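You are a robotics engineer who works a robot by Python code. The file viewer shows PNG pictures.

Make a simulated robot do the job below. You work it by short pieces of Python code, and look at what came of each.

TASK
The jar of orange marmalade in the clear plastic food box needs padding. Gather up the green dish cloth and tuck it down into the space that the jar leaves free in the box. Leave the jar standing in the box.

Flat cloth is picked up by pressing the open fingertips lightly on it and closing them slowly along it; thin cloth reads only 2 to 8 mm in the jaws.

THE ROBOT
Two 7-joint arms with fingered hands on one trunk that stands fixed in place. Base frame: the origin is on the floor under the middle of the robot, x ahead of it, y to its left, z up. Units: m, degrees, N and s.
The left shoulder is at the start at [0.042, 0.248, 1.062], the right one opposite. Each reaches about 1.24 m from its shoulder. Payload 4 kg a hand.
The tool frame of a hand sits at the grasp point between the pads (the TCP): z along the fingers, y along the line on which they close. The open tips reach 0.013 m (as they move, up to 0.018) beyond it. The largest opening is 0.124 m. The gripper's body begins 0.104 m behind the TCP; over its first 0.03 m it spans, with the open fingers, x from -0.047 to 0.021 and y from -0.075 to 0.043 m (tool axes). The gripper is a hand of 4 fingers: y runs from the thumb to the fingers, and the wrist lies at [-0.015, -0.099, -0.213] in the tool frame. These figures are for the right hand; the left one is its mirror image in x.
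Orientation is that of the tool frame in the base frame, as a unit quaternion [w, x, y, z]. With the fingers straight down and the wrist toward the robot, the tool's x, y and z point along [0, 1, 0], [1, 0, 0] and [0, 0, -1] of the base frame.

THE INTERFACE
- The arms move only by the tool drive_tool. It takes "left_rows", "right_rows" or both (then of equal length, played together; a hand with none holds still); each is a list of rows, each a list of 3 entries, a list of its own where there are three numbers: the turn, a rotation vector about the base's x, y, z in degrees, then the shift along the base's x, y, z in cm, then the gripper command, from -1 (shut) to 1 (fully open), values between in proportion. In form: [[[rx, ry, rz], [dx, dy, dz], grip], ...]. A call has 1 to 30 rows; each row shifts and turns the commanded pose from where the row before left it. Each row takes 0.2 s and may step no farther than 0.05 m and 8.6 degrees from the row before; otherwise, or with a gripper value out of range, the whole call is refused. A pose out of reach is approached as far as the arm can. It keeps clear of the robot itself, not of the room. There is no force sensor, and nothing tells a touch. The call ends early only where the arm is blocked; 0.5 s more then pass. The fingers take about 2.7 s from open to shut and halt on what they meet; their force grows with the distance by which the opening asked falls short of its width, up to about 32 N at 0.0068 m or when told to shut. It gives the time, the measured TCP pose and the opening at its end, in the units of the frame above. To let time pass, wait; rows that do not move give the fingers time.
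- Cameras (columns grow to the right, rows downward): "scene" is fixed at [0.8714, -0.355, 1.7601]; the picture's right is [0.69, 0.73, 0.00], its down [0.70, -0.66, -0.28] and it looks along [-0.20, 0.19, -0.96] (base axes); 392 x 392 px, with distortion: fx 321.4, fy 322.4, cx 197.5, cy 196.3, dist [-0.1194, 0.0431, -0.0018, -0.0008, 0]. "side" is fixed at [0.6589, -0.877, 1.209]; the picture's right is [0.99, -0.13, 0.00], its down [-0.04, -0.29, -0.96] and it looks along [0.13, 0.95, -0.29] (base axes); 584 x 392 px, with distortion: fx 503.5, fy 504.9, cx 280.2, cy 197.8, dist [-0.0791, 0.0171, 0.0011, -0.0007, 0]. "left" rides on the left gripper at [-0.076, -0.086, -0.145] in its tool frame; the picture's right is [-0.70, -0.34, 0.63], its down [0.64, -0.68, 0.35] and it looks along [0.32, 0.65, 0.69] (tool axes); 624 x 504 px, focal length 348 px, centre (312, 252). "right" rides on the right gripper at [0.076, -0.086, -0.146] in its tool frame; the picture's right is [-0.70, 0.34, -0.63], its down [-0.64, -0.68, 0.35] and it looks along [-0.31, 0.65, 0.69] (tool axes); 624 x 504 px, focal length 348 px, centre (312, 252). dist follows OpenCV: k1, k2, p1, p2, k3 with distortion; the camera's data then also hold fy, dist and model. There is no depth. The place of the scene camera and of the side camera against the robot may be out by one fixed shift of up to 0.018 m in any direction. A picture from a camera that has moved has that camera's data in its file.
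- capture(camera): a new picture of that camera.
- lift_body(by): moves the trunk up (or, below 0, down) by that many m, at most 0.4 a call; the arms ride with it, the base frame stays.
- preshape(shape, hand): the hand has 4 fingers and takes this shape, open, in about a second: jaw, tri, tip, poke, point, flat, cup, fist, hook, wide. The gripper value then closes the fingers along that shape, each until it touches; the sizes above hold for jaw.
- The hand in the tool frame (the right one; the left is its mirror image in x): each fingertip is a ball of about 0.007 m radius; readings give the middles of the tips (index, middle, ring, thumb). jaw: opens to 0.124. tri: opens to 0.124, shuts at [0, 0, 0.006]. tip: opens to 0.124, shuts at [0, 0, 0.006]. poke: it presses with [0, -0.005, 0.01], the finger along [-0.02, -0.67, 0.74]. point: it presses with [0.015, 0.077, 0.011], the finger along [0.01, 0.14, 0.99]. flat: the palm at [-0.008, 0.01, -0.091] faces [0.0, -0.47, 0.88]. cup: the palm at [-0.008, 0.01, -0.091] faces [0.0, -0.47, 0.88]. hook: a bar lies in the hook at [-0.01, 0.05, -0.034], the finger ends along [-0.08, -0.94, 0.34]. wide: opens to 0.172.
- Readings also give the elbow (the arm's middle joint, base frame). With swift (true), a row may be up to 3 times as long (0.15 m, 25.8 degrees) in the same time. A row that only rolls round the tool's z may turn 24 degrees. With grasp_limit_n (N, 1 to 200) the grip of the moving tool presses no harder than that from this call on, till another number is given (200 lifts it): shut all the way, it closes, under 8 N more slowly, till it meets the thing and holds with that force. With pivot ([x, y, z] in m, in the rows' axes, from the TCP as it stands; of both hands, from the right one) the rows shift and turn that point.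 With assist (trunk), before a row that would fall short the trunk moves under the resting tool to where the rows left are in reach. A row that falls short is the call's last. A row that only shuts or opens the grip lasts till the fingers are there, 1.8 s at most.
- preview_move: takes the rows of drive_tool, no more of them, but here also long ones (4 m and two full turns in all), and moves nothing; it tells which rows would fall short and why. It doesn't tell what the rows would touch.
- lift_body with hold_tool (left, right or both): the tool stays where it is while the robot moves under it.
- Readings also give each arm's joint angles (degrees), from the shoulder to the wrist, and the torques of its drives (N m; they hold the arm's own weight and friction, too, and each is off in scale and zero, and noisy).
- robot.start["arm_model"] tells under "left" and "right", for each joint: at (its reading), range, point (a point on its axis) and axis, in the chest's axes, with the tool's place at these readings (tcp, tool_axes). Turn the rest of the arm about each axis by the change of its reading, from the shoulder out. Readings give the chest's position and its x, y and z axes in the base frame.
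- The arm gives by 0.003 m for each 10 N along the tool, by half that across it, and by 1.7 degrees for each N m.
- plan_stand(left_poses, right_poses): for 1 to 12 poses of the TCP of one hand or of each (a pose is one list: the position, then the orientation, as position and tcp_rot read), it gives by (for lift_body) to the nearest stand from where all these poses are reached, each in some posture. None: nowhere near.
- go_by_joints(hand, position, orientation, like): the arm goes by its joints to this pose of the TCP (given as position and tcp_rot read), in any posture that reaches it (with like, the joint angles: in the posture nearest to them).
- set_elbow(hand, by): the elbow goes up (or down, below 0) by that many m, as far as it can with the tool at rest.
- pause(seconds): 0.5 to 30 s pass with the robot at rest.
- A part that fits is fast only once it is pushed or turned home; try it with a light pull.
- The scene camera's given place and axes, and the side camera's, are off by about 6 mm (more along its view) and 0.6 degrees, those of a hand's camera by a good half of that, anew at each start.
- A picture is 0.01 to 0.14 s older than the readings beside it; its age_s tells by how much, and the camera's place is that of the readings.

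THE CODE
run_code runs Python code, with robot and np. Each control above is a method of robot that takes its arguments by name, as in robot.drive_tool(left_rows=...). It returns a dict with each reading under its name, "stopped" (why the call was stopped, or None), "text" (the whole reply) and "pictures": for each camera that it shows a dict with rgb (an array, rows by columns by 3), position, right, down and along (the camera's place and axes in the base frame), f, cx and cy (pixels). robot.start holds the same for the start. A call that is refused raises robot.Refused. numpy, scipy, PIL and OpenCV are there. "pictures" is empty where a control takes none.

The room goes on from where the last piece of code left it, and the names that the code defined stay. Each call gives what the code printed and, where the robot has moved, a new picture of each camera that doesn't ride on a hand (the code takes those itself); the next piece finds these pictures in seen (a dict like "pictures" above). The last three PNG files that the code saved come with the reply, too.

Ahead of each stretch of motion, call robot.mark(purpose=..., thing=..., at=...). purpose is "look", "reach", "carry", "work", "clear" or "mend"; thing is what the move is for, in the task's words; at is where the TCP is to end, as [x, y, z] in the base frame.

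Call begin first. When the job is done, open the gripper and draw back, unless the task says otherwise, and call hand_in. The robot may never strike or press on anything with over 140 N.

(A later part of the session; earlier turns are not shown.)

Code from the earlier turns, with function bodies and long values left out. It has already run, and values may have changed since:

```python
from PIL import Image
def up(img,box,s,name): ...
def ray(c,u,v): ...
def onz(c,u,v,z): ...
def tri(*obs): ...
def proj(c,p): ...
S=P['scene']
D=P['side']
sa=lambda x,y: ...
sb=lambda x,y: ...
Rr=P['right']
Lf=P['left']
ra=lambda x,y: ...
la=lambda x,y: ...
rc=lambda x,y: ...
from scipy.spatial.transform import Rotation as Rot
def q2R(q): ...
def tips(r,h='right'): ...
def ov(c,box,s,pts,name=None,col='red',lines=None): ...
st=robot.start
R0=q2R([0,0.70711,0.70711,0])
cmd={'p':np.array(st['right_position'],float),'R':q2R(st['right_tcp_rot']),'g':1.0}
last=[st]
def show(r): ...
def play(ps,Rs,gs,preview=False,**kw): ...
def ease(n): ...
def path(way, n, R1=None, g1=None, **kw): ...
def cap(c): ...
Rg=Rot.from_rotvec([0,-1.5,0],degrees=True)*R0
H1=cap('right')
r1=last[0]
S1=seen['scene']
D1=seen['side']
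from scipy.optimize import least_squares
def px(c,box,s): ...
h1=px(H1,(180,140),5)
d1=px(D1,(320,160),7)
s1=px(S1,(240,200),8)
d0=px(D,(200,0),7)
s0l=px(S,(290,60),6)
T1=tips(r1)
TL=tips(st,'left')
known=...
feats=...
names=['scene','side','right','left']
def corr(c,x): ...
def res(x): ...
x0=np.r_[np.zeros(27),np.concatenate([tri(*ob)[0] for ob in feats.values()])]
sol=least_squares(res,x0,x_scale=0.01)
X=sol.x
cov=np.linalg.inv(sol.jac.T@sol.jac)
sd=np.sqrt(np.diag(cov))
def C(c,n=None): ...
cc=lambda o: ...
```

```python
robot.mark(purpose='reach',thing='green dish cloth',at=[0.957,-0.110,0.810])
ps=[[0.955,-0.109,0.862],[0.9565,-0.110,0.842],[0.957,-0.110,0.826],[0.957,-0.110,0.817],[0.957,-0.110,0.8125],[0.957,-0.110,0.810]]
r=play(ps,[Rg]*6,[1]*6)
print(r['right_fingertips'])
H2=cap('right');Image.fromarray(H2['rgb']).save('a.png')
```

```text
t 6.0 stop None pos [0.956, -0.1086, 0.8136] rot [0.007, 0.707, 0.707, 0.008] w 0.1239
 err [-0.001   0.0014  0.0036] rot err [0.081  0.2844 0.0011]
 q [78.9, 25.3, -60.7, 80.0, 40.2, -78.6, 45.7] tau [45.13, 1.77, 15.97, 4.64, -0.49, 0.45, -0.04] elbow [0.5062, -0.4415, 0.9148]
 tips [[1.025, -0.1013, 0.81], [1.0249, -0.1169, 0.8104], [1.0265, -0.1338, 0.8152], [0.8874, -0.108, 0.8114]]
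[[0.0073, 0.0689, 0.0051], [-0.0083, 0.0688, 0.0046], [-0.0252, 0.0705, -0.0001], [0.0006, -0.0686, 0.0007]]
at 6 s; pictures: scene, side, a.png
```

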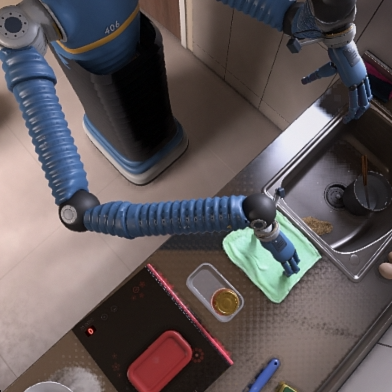

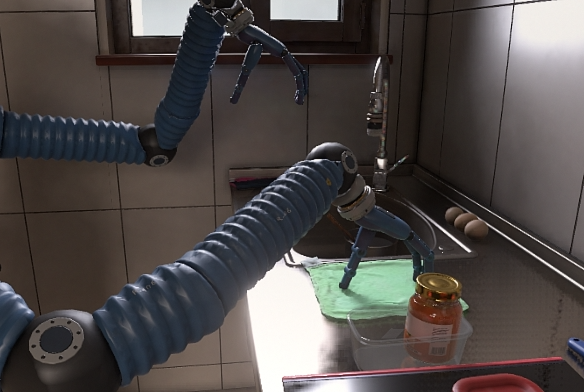

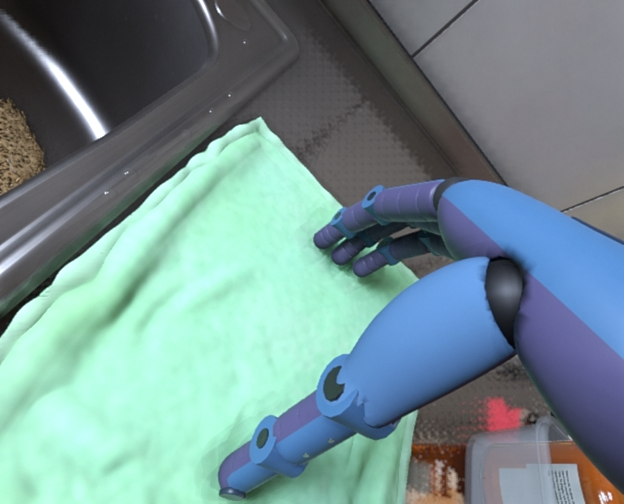

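```python
r2=last[0];S2=seen['scene'];D2=seen['side']
for c,n in [(S2,'scene'),(D2,'side'),(H2,'right')]: c['n']=n
ov(C(D2),(320,230,450,320),8,tips(r2),'a.png')
ov(C(H2),(190,190,410,504),3,tips(r2),'b.png')
print(tri(cc(h1(212,122)),(C(H2),261,117),cc(la(127,524))))
print(proj(C(H2),X[30:33]))
rr=robot.capture(camera='side');print(rr['text'])
```

```text
(array([ 1.0799, -0.0196,  0.8039]), [0.0007, 0.001, 0.0004])
[[332.5397 259.6639]]
taken
at 6 s; pictures: a.png, b.png
```

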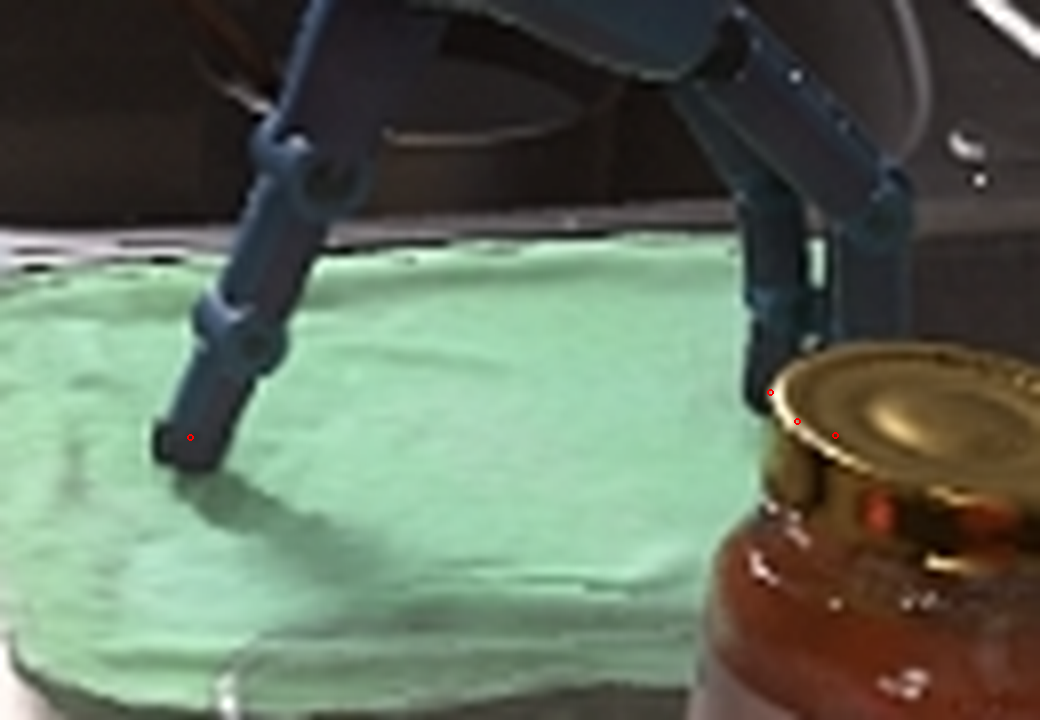

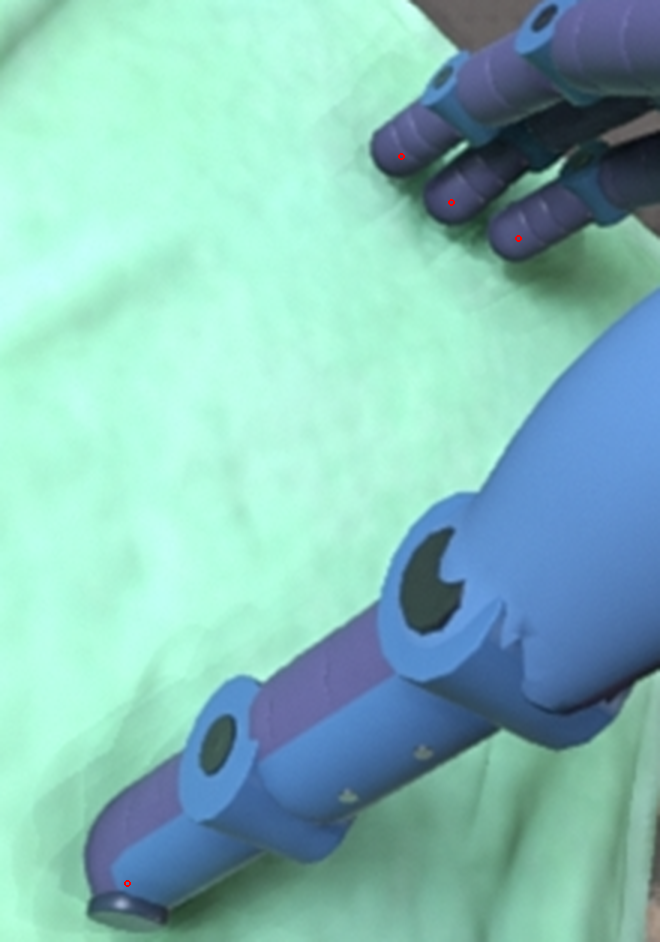

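```python
robot.mark(purpose='work',thing='green dish cloth',at=[0.957,-0.110,0.811])
zs=[0.8085,0.8085,0.809,0.8095,0.810,0.8105,0.811,0.811,0.811]
gs=[1,0.88,0.76,0.64,0.52,0.40,0.28,0.16,0.04]
r=play([[0.957,-0.110,z] for z in zs],[Rg]*9,gs)
print(r['right_fingertips'])
H3=cap('right');Image.fromarray(H3['rgb']).save('a.png')
```

```text
t 10.1 stop None pos [0.9553, -0.1093, 0.8174] rot [0.006, 0.706, 0.708, 0.006] w 0.0484
 err [-0.0017  0.0007  0.0064] rot err [-0.0021  0.5275  0.1621]
 q [79.2, 25.2, -60.5, 79.7, 40.6, -79.0, 45.4] tau [41.57, 2.32, 12.97, 3.54, -0.49, 0.29, -0.07] elbow [0.5043, -0.4404, 0.9135]
 tips [[0.9813, -0.1026, 0.8143], [0.988, -0.1182, 0.8151], [0.99, -0.1339, 0.8179], [0.9279, -0.1095, 0.8092]]
[[0.0066, 0.026, 0.0035], [-0.009, 0.0326, 0.0029], [-0.0247, 0.0346, 0.0001], [-0.0001, -0.0275, 0.0077]]
at 10 s; pictures: scene, side, a.png
```

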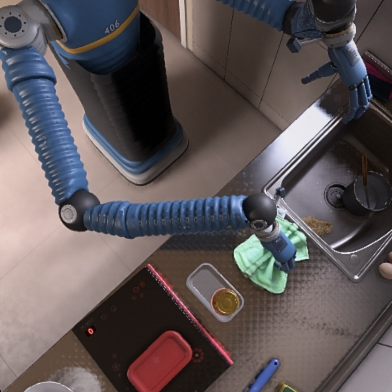

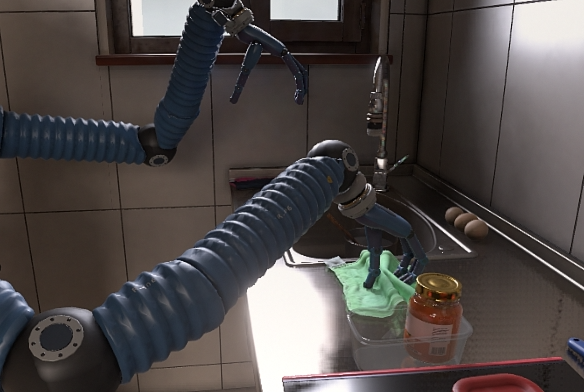

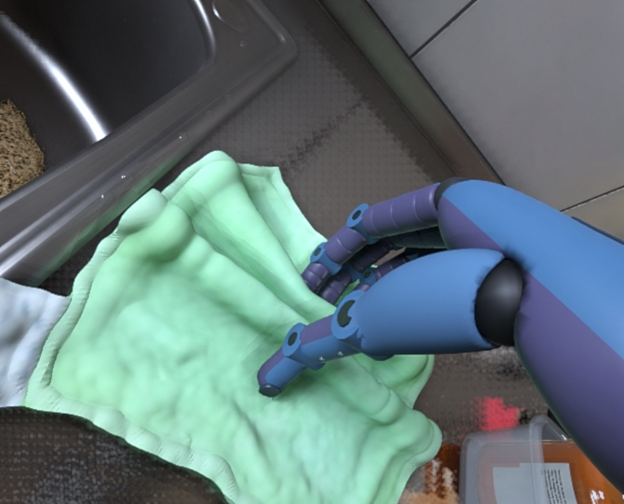

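```python
gs=[-0.1,-0.24,-0.38,-0.52,-0.66,-0.8,-0.92,-1,-1]
zs=[0.8115,0.812,0.812,0.812,0.812,0.812,0.8125,0.813,0.8135]
r=play([[0.957,-0.110,z] for z in zs],[Rg]*9,gs)
print(r['right_fingertips'])
H4=cap('right');Image.fromarray(H4['rgb']).save('a.png')
D4=cap('side');up(D4['rgb'],(300,200,480,340),6,'b.png')
```

```text
t 14.1 stop None pos [0.9546, -0.1095, 0.8182] rot [0.007, 0.706, 0.708, 0.008] w 0.0085
 err [-0.0024  0.0005  0.0047] rot err [0.0789 0.2844 0.1631]
 q [79.2, 25.2, -60.5, 79.8, 40.4, -78.9, 45.5] tau [44.88, 1.83, 15.53, 5.3, -0.31, 0.39, -0.02] elbow [0.5043, -0.4404, 0.9135]
 tips [[0.963, -0.1025, 0.8125], [0.9614, -0.1193, 0.8122], [0.9591, -0.1348, 0.8177], [0.9363, -0.11, 0.8107]]
[[0.007, 0.0083, 0.0059], [-0.0098, 0.0066, 0.0061], [-0.0253, 0.0044, 0.0006], [-0.0005, -0.0185, 0.0071]]
at 15 s; pictures: scene, side, a.png, b.png
```

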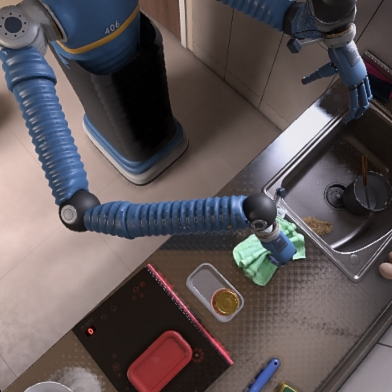

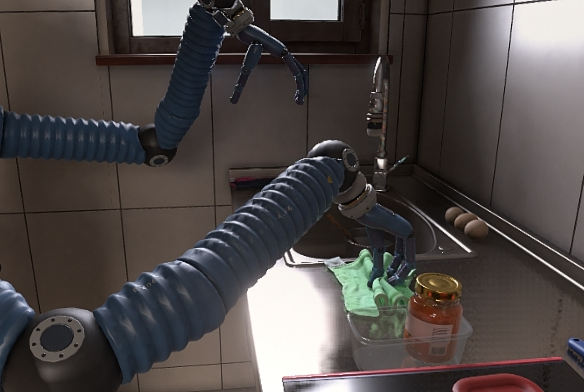

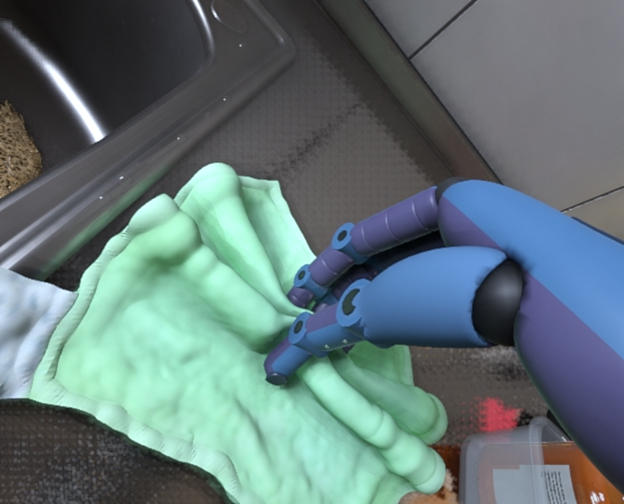

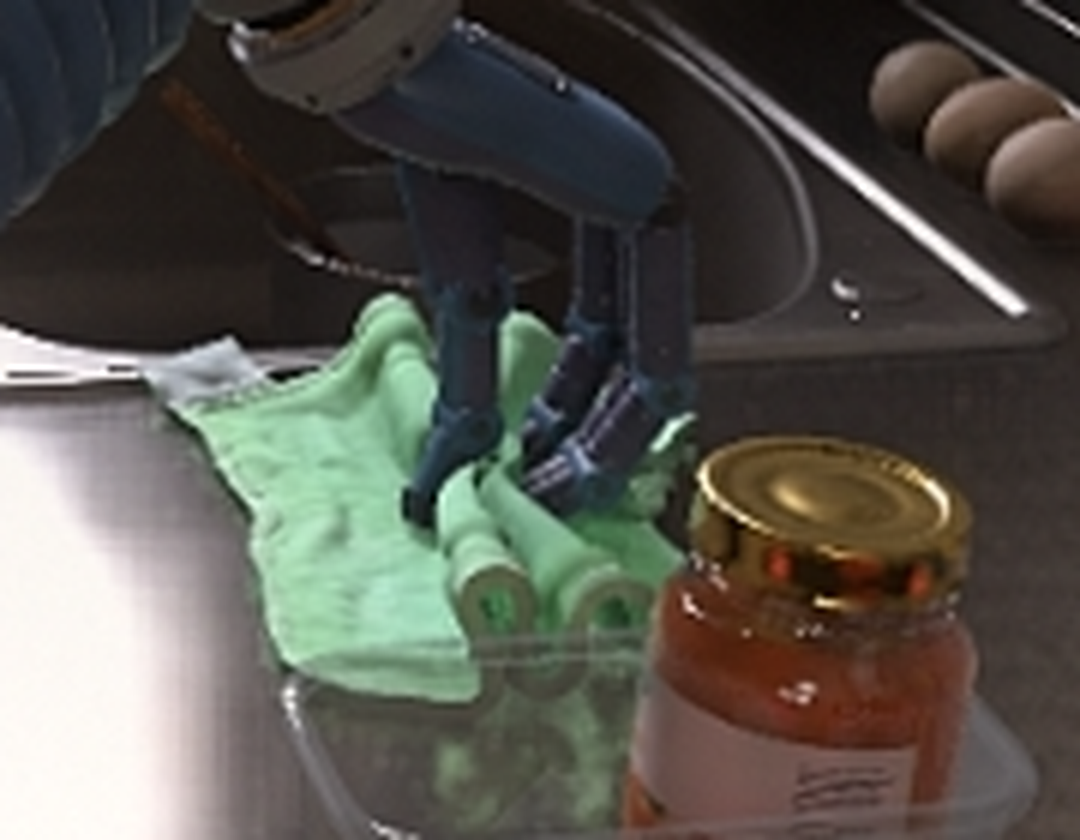

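```python
robot.mark(purpose='carry',thing='green dish cloth',at=[0.88,-0.32,0.86])
r=path([[0.957,-0.110,0.95],[0.925,-0.15,1.0]],12)
print(r['right_fingertips'])
H5=cap('right');Image.fromarray(H5['rgb']).save('a.png')
D5=cap('side');up(D5['rgb'],(280,110,500,380),4,'b.png')
L5=cap('left');Image.fromarray(L5['rgb']).save('c.png')
```

```text
t 17.6 stop None pos [0.9249, -0.1497, 1.0008] rot [0.008, 0.707, 0.707, 0.008] w 0.0065
 err [-0.0001  0.0003  0.0008] rot err [0.     0.2034 0.    ]
 q [88.9, 28.4, -55.8, 84.3, 48.4, -90.6, 42.5] tau [48.05, 1.12, 16.82, 3.19, -0.51, 0.64, 0.15] elbow [0.5101, -0.4697, 1.003]
 tips [[0.93, -0.1403, 0.9957], [0.93, -0.1598, 0.9958], [0.925, -0.1748, 0.9999], [0.91, -0.1511, 0.9942]]
[[0.0094, 0.005, 0.0052], [-0.0101, 0.005, 0.0051], [-0.0251, 0.0001, 0.0009], [-0.0014, -0.015, 0.0063]]
at 19 s; pictures: scene, side, a.png, b.png, c.png
```

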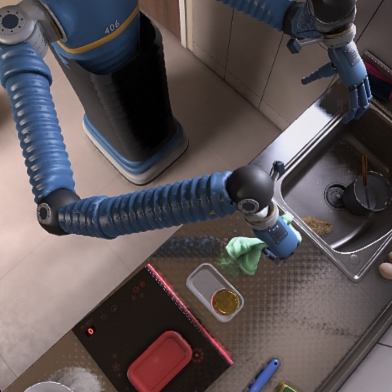

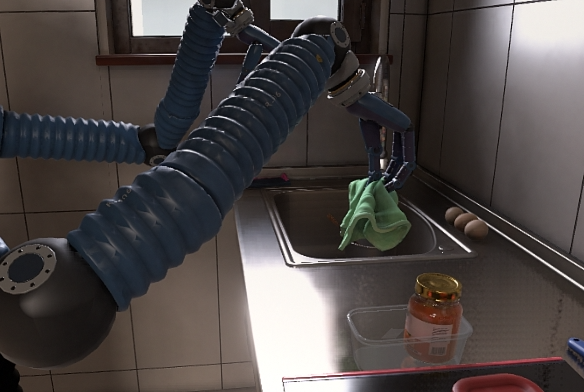

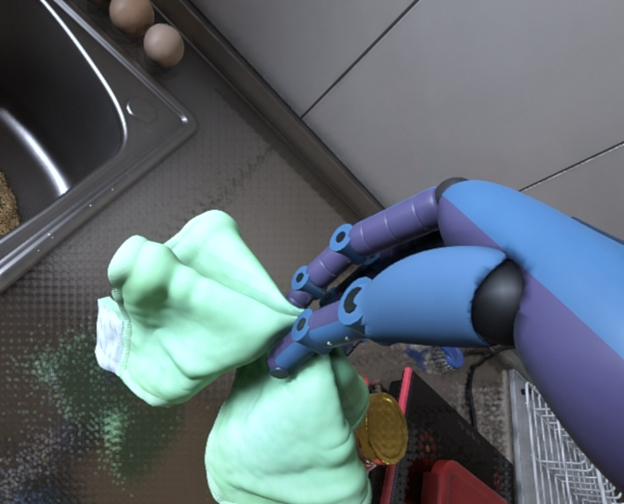

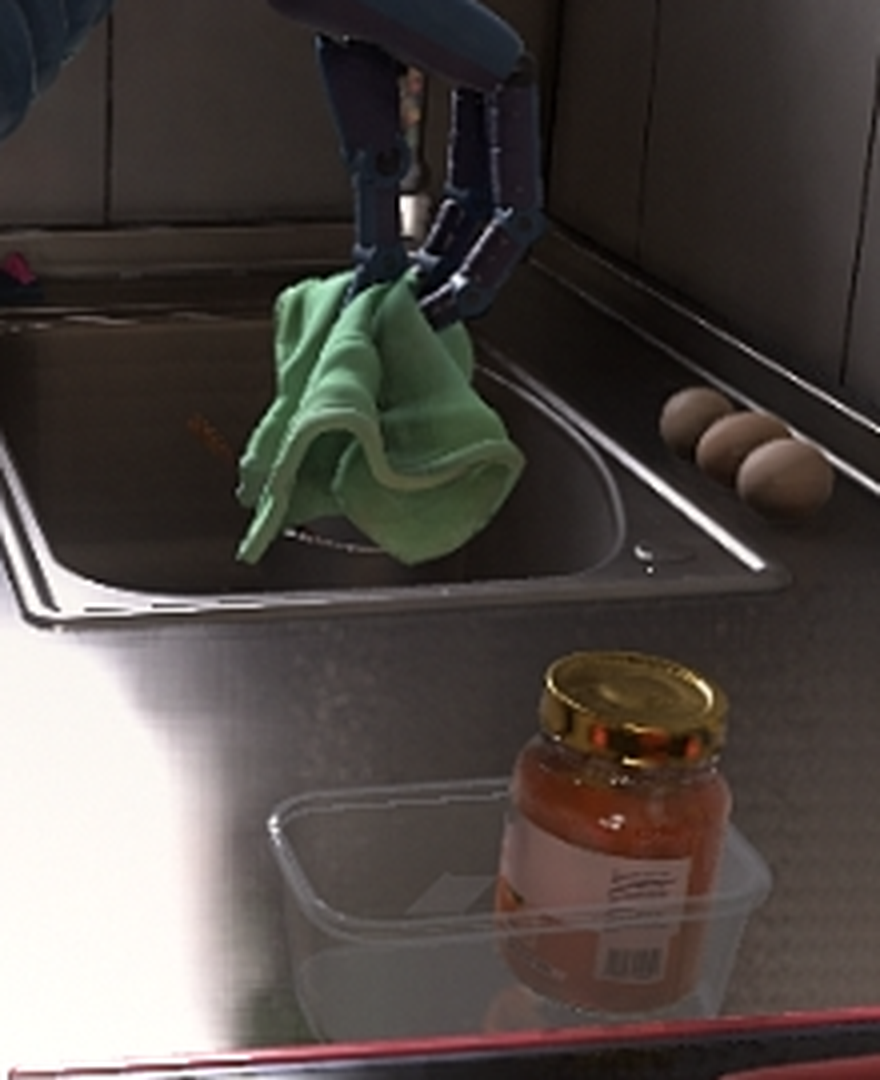

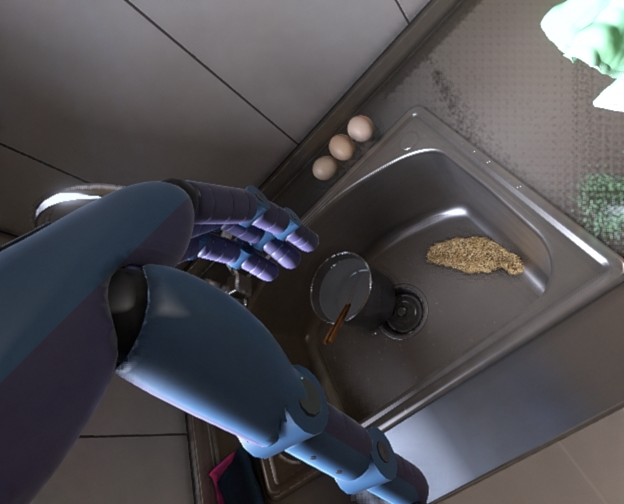

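```python
r5=last[0];S5=seen['scene']
for c,n in [(S5,'scene'),(D5,'side'),(H5,'right'),(L5,'left')]: c['n']=n
ov(C(S5),(205,190,325,300),8,tips(r5),'a.png')
ov(C(D5),(325,160,425,265),9,tips(r5),'b.png')
ov(C(L5),(520,0,624,130),6,tips(r5),'c.png')
```

```text
at 19 s; pictures: a.png, b.png, c.png
```

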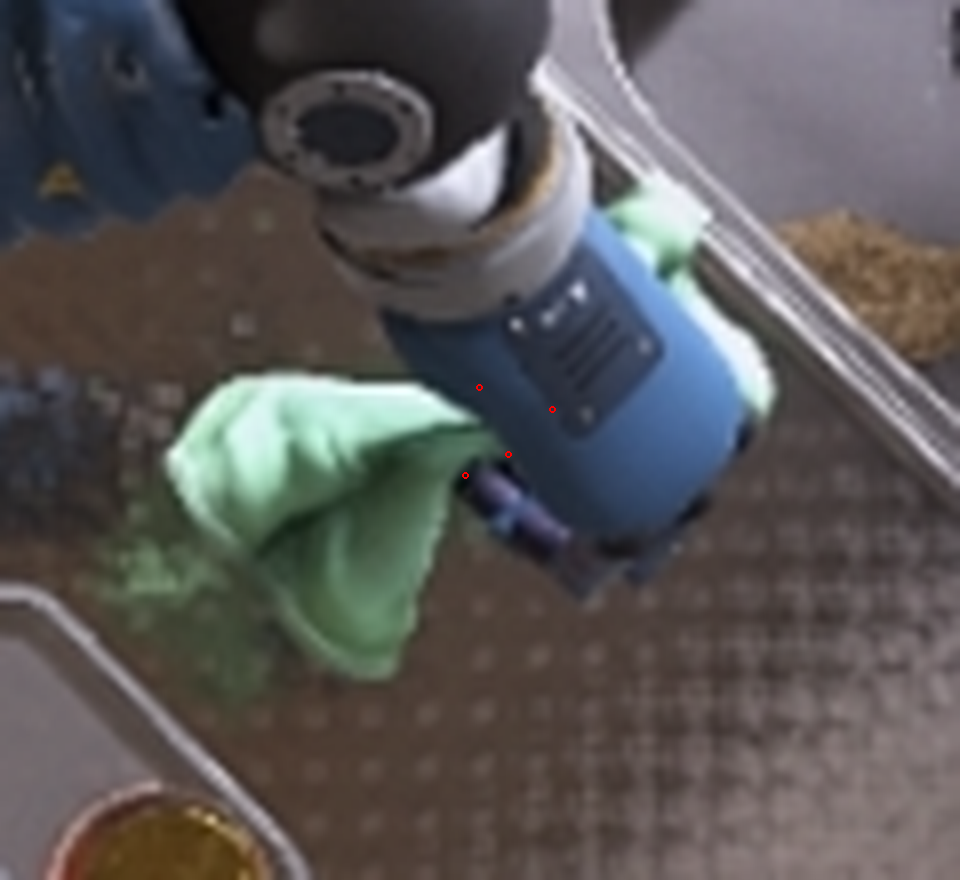

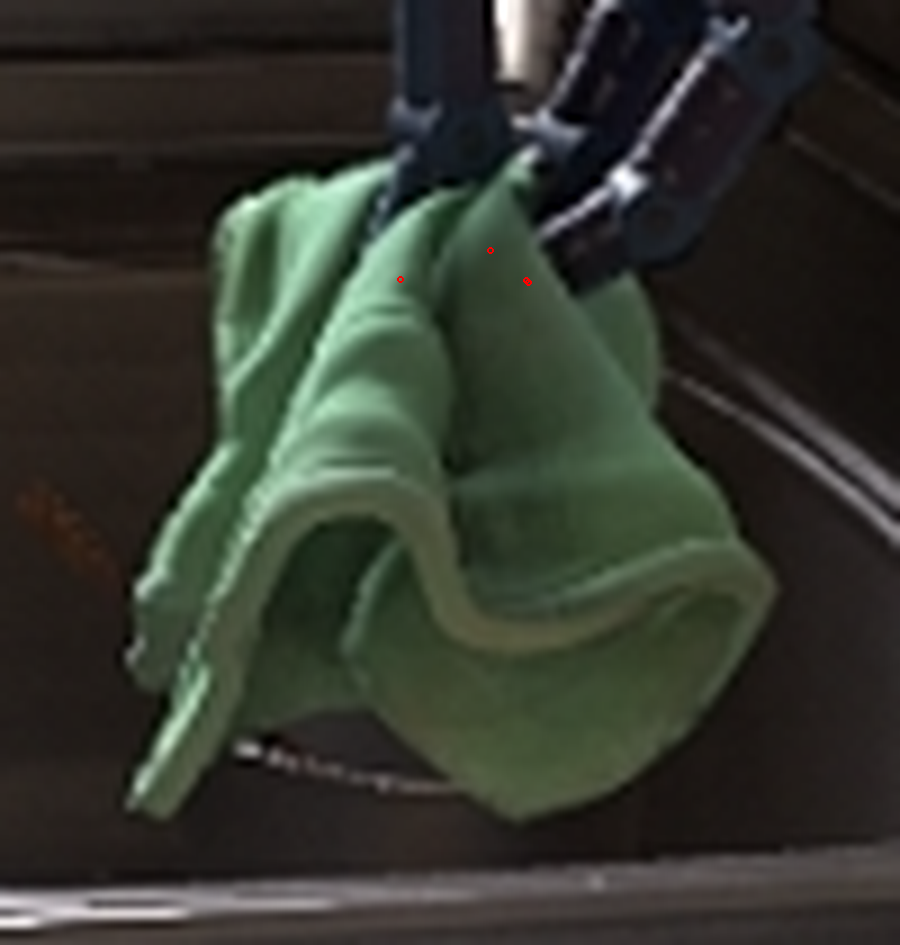

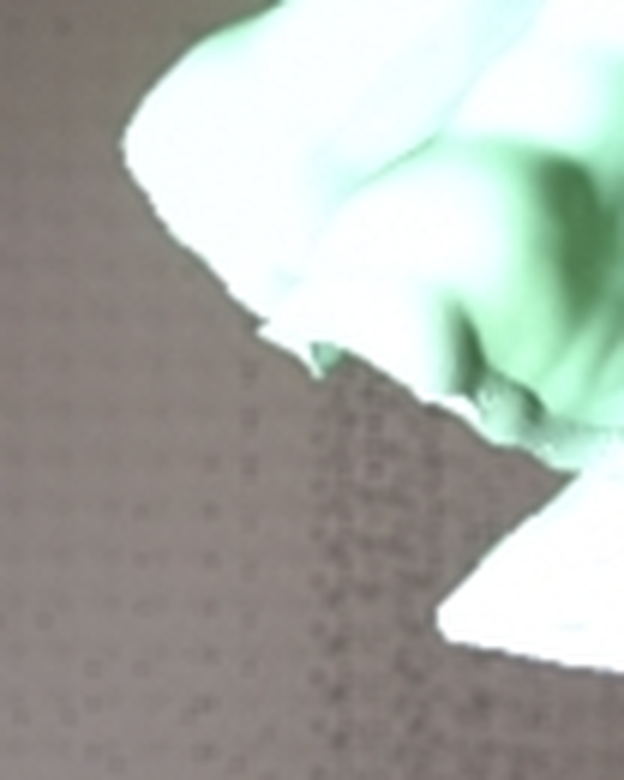

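```python
s5=px(C(S5),(205,190),8);d5=px(C(D5),(325,160),9);l5=px(C(L5),(520,0),6);h5=lambda u,v:(C(H5),u,v)
p5=np.array(r5['right_position'])
def rel(n,*o):
    p,e=tri(*o);print(n,p,'rel',p-p5,e)
rel('-y wing far pleat end',s5(370,675),d5(770,585))
rel('-y wing near pleat end',s5(215,525),d5(350,485))
rel('-y wing near corner',s5(170,458),d5(140,810))
rel('-y wing valley',s5(265,570),d5(510,640))
rel('+y near pleat end',s5(690,195),d5(240,215),h5(128,243))
rel('+y far pleat end',s5(770,385),h5(212,212),l5(125,145))
rel('tag tip',h5(100,300),l5(440,620))
# hull
def mask(c):
    a=c['rgb'].astype(int);R_,G,B=a[...,0],a[...,1],a[...,2]
    return ((G>R_+8)&(G>B+3))|((G>235)&(R_>200))
import matplotlib;matplotlib.use('Agg');import matplotlib.pyplot as plt
def rrect(cx,cy,L,W,rad,th,z,n=8):
    pts=[]
    for sx,sy,a0 in [(1,1,0),(-1,1,90),(-1,-1,180),(1,-1,270)]:
        for a in np.radians(np.linspace(a0,a0+90,n)):
            pts.append([sx*(L/2-rad)+rad*np.cos(a),sy*(W/2-rad)+rad*np.sin(a)])
    pts=np.array(pts+[pts[0]]);t=np.radians(th);M=np.array([[np.cos(t),-np.sin(t)],[np.sin(t),np.cos(t)]])
    q=pts@M.T+[cx,cy];return np.c_[q,np.full(len(q),z)]
def circ(cx,cy,r,z): 
    a=np.linspace(0,2*np.pi,40);return np.c_[cx+r*np.cos(a),cy+r*np.sin(a),np.full(40,z)]
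for p in [(98,615),(110,580),(185,505),(215,497),(245,510),(435,700),(445,735),(430,770),(355,840),(325,853),(295,840),(110,650)]:
    print(p,onz(*cc(sa(*p)),0.859))
Ls=[rrect(0.9225,-0.3215,0.164,0.092,0.02,1.2,0.859),circ(0.959,-0.318,0.029,0.914),circ(0.959,-0.318,0.035,0.885),circ(0.959,-0.318,0.035,0.81),rrect(0.9225,-0.3215,0.14,0.07,0.015,1.2,0.80)]
ov(C(S),(180,255,255,330),12,None,'a.png',lines=Ls)
ov(C(D),(335,262,485,382),7,None,'b.png',lines=Ls)
ov(C(Rr),(215,85,335,205),8,None,'c.png',lines=Ls)
```

```text
-y wing far pleat end [ 0.9488 -0.2317  0.9647] rel [ 0.0239 -0.082  -0.0361] [0.0001, 0.0001]
-y wing near pleat end [ 0.8799 -0.2356  0.9855] rel [-0.045  -0.0859 -0.0153] [0.0037, 0.0037]
-y wing near corner [ 0.8533 -0.2214  0.9257] rel [-0.0716 -0.0717 -0.0751] [0.005, 0.005]
-y wing valley [ 0.9048 -0.2313  0.9573] rel [-0.0201 -0.0816 -0.0435] [0.0007, 0.0007]
+y near pleat end [ 0.9134 -0.0566  0.9822] rel [-0.0115  0.0931 -0.0186] [0.0022, 0.0061, 0.0046]
+y far pleat end [ 0.9749 -0.0777  0.9695] rel [ 0.05    0.072  -0.0313] [0.0003, 0.001, 0.0008]
tag tip [ 0.9136 -0.0655  0.9109] rel [-0.0113  0.0842 -0.0899] [0.001, 0.001]
Traceback (most recent call last):
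  File "code15", line 17, in <module>
    import matplotlib;matplotlib.use('Agg');import matplotlib.pyplot as plt
    ^^^^^^^^^^^^^^^^^
ModuleNotFoundError: No module named 'matplotlib'
at 19 s; pictures: none, as the robot has not moved
```

```python
def rrect(cx,cy,L,W,rad,th,z,n=8):
    pts=[]
    for sx,sy,a0 in [(1,1,0),(-1,1,90),(-1,-1,180),(1,-1,270)]:
        for a in np.radians(np.linspace(a0,a0+90,n)):
            pts.append([sx*(L/2-rad)+rad*np.cos(a),sy*(W/2-rad)+rad*np.sin(a)])
    pts=np.array(pts+[pts[0]]);t=np.radians(th);M=np.array([[np.cos(t),-np.sin(t)],[np.sin(t),np.cos(t)]])
    q=pts@M.T+[cx,cy];return np.c_[q,np.full(len(q),z)]
def circ(cx,cy,r,z): 
    a=np.linspace(0,2*np.pi,40);return np.c_[cx+r*np.cos(a),cy+r*np.sin(a),np.full(40,z)]
for p in [(98,615),(110,580),(185,505),(215,497),(245,510),(435,700),(445,735),(430,770),(355,840),(325,853),(295,840),(110,650)]:
    print(p,onz(*cc(sa(*p)),0.859))
Ls=[rrect(0.9235,-0.3205,0.162,0.092,0.02,1.2,0.859),circ(0.959,-0.318,0.029,0.914),circ(0.959,-0.318,0.035,0.885),circ(0.959,-0.318,0.035,0.81),rrect(0.9235,-0.3205,0.14,0.07,0.015,1.2,0.80)]
ov(C(S),(180,255,255,330),12,None,'a.png',lines=Ls)
ov(C(D),(335,262,485,382),7,None,'b.png',lines=Ls)
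ov(C(Rr),(215,85,335,205),8,None,'c.png',lines=Ls)
```

```text
(98, 615) [ 0.8497 -0.3594  0.859 ]
(110, 580) [ 0.842  -0.3447  0.859 ]
(185, 505) [ 0.841  -0.2963  0.859 ]
(215, 497) [ 0.8479 -0.2838  0.859 ]
(245, 510) [ 0.8618 -0.2779  0.859 ]
(435, 700) [ 0.9829 -0.2751  0.859 ]
(445, 735) [ 0.997  -0.2827  0.859 ]
(430, 770) [ 1.003  -0.2985  0.859 ]
(355, 840) [ 1.0011 -0.3441  0.859 ]
(325, 853) [ 0.9957 -0.3577  0.859 ]
(295, 840) [ 0.9824 -0.3634  0.859 ]
(110, 650) [ 0.8648 -0.3661  0.859 ]
at 19 s; pictures: a.png, b.png, c.png
```

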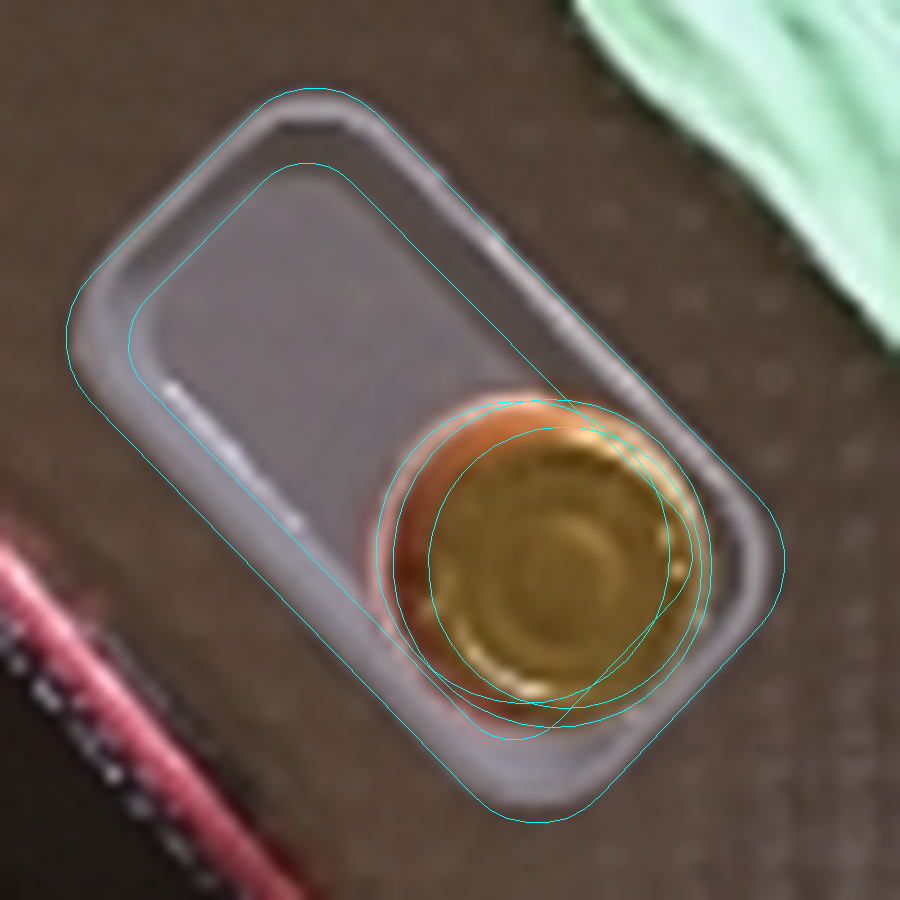

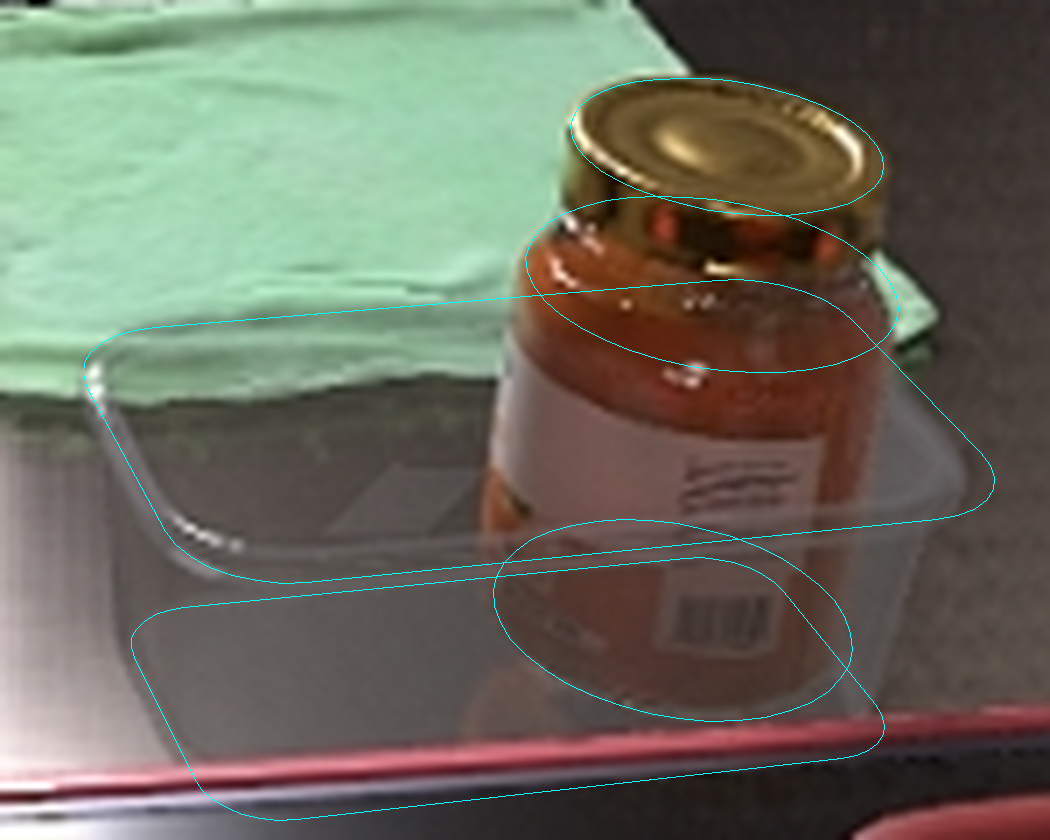

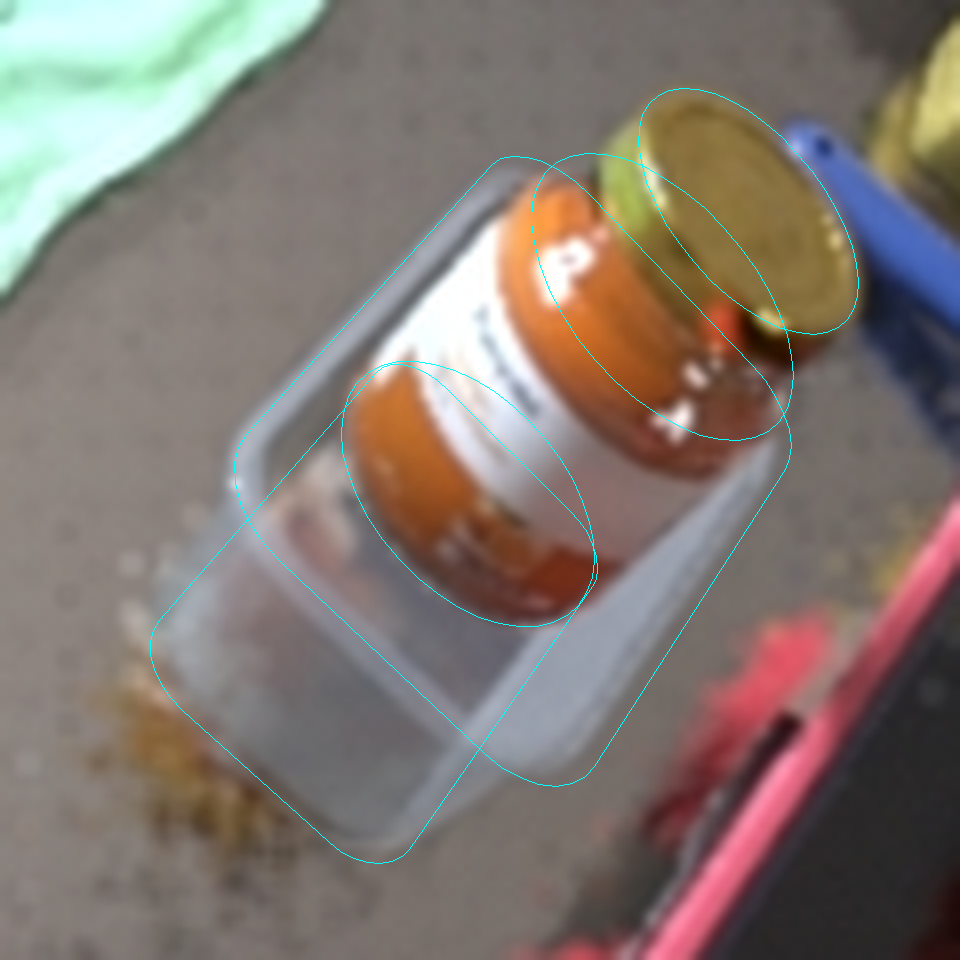

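```python
BOX=[rrect(0.922,-0.3205,0.16,0.089,0.02,1.2,0.859),circ(0.959,-0.318,0.029,0.914)]
def RT(ax,ay,az=0): return Rot.from_rotvec([0,0,az],degrees=True)*Rot.from_rotvec([0,ay,0],degrees=True)*Rot.from_rotvec([ax,0,0],degrees=True)*R0
print('hob',tri((C(S),446/3,794/3),(C(D),283,379)),tri((C(S),696/3,1088/3),(C(D),563,358)))
R1=RT(45,-15)
r=path([[0.888,-0.302,0.995]],10,R1=R1,preview=True)
if 'every row' in r['text']:
    robot.mark(purpose='carry',thing='green dish cloth',at=[0.888,-0.302,0.995])
    r=path([[0.888,-0.302,0.995]],10,R1=R1)
def look(left=False):
    global Hn,Dn,Sn
    Hn=C(cap('right'),'right');Dn=C(cap('side'),'side');Sn=C(cap('scene'),'scene')
    T=tips(last[0])
    ov(Hn,(0,100,520,504),2,T,'a.png',lines=BOX)
    ov(Dn,(310,190,490,385),5,T,'b.png',lines=BOX)
    ov(Sn,(160,225,280,335),8,T,'c.png',lines=BOX)
look()
```

```text
hob (array([ 0.7407, -0.4026,  0.8463]), [0.0019, 0.0019]) (array([ 1.0881, -0.4159,  0.8485]), [0.0007, 0.0007])
every row is in reach
right fingertips at the last pose, as now bent (base frame): [[0.891, -0.291, 1.001], [0.895, -0.305, 0.987], [0.892, -0.318, 0.979], [0.874, -0.297, 0.987]]
t 22.1 stop None pos [0.8873, -0.3013, 0.9956] rot [-0.182, 0.612, 0.683, 0.353] w 0.0022
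 err [-0.0007  0.0007  0.0006] rot err [-0.1061 -0.0553 -0.0012]
 q [63.3, 46.7, -29.1, 93.5, 77.1, -55.8, 35.9] tau [38.0, 14.93, 15.48, 6.41, 0.23, 1.35, 0.0] elbow [0.364, -0.6135, 0.8729]
 tips [[0.8919, -0.291, 0.9989], [0.8955, -0.3044, 0.9859], [0.8922, -0.3184, 0.9779], [0.8747, -0.2966, 0.9874]]
at 22 s; pictures: scene, side, a.png, b.png, c.png
```

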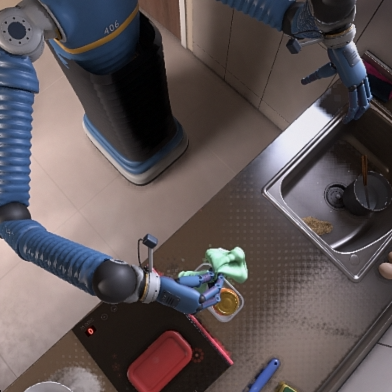

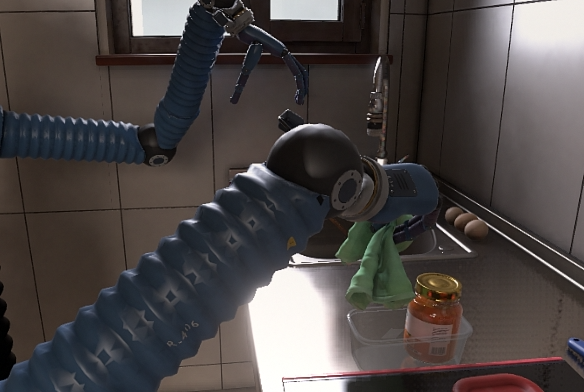

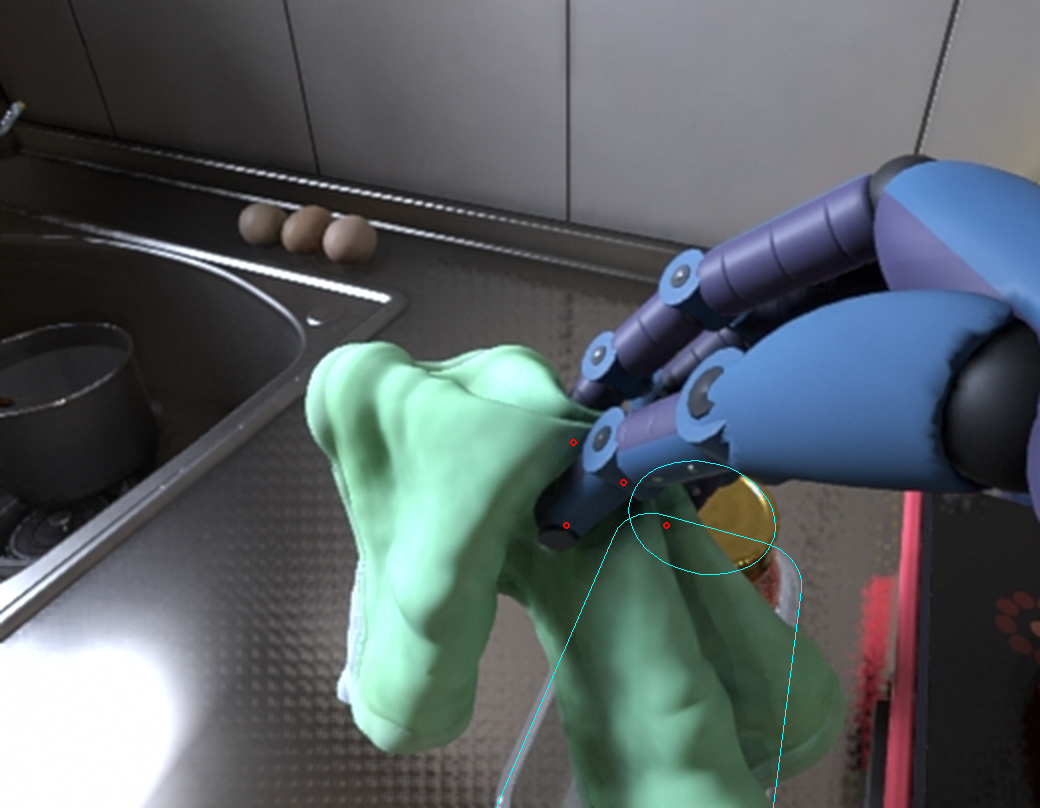

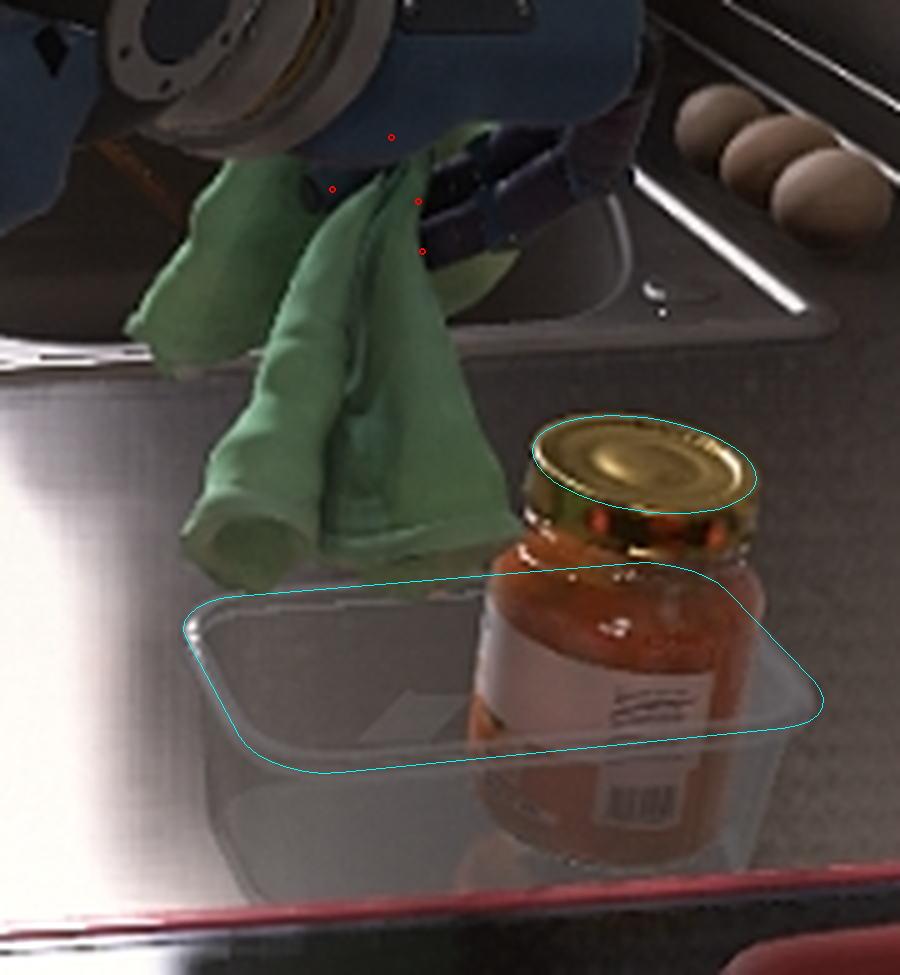

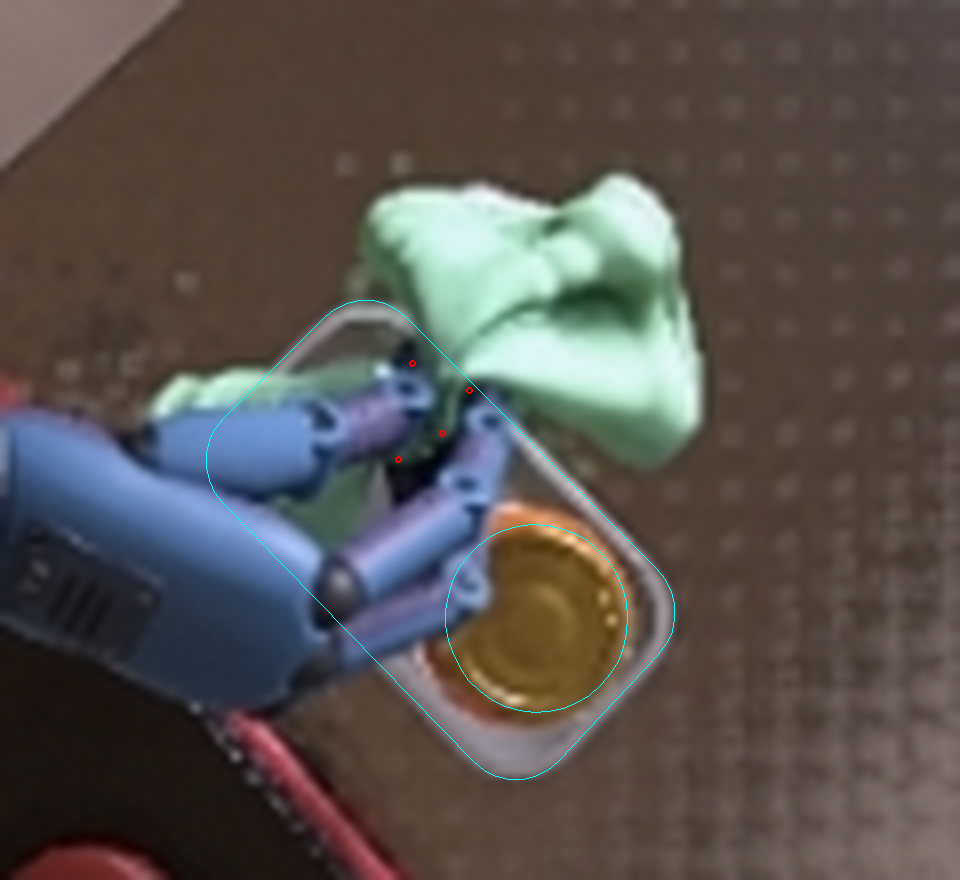

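```python
ha=lambda x,y:px(Hn,(0,100),2)(x,y)
db=lambda x,y:px(Dn,(310,190),5)(x,y)
sc=lambda x,y:px(Sn,(160,225),8)(x,y)
p5=np.array(last[0]['right_position'])
rel('near pleat end',sc(155,410),db(200,510))
rel('near pleat end2',sc(180,378),db(182,545))
rel('far pleat end',ha(842,705),db(520,530))
rel('far pleat end b',ha(800,770),db(440,545))
rel('trail near corner',sc(372,215),db(130,328),ha(400,750))
rel('trail near pleat',sc(625,178),ha(312,385))
rel('trail far pleat',sc(665,455),ha(520,350))
rel('trail far pleat',sc(655,462),db(517,255))
for z in (0.88,0.9,0.92): print(z,onz(*db(245,590),z),onz(*db(400,598),z))
print(last[0]['right_fingertips'])
Image.fromarray(Hn['rgb']).save('a.png')
```

```text
near pleat end [ 0.8268 -0.3607  0.9312] rel [-0.0605 -0.0594 -0.0644] [0.0021, 0.0021]
near pleat end2 [ 0.825  -0.3484  0.9156] rel [-0.0623 -0.0471 -0.08  ] [0.0008, 0.0008]
far pleat end [ 0.8966 -0.3756  0.9268] rel [ 0.0093 -0.0743 -0.0688] [0.0037, 0.0037]
far pleat end b [ 0.8793 -0.3672  0.9195] rel [-0.008  -0.0659 -0.0761] [0.0045, 0.0045]
trail near corner [ 0.8313 -0.2696  0.9396] rel [-0.056   0.0317 -0.056 ] [0.0009, 0.0021, 0.0013]
trail near pleat [ 0.8804 -0.2159  1.0039] rel [-0.0069  0.0854  0.0083] [0.001, 0.001]
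trail far pleat [ 0.9431 -0.2557  0.986 ] rel [ 0.0558  0.0456 -0.0096] [0.0061, 0.0061]
trail far pleat [ 0.9458 -0.2598  0.9508] rel [ 0.0585  0.0415 -0.0448] [0.0023, 0.0023]
0.88 [ 0.8532 -0.3103  0.88  ] [ 0.8929 -0.3201  0.88  ]
0.9 [ 0.8421 -0.3449  0.9   ] [ 0.8795 -0.3541  0.9   ]
0.92 [ 0.8311 -0.3794  0.92  ] [ 0.866  -0.3881  0.92  ]
[[0.0087, 0.0053, 0.0059], [-0.0103, 0.0054, 0.006], [-0.0251, 0.0001, 0.0009], [0.0, -0.0143, 0.0066]]
at 22 s; pictures: a.png
```

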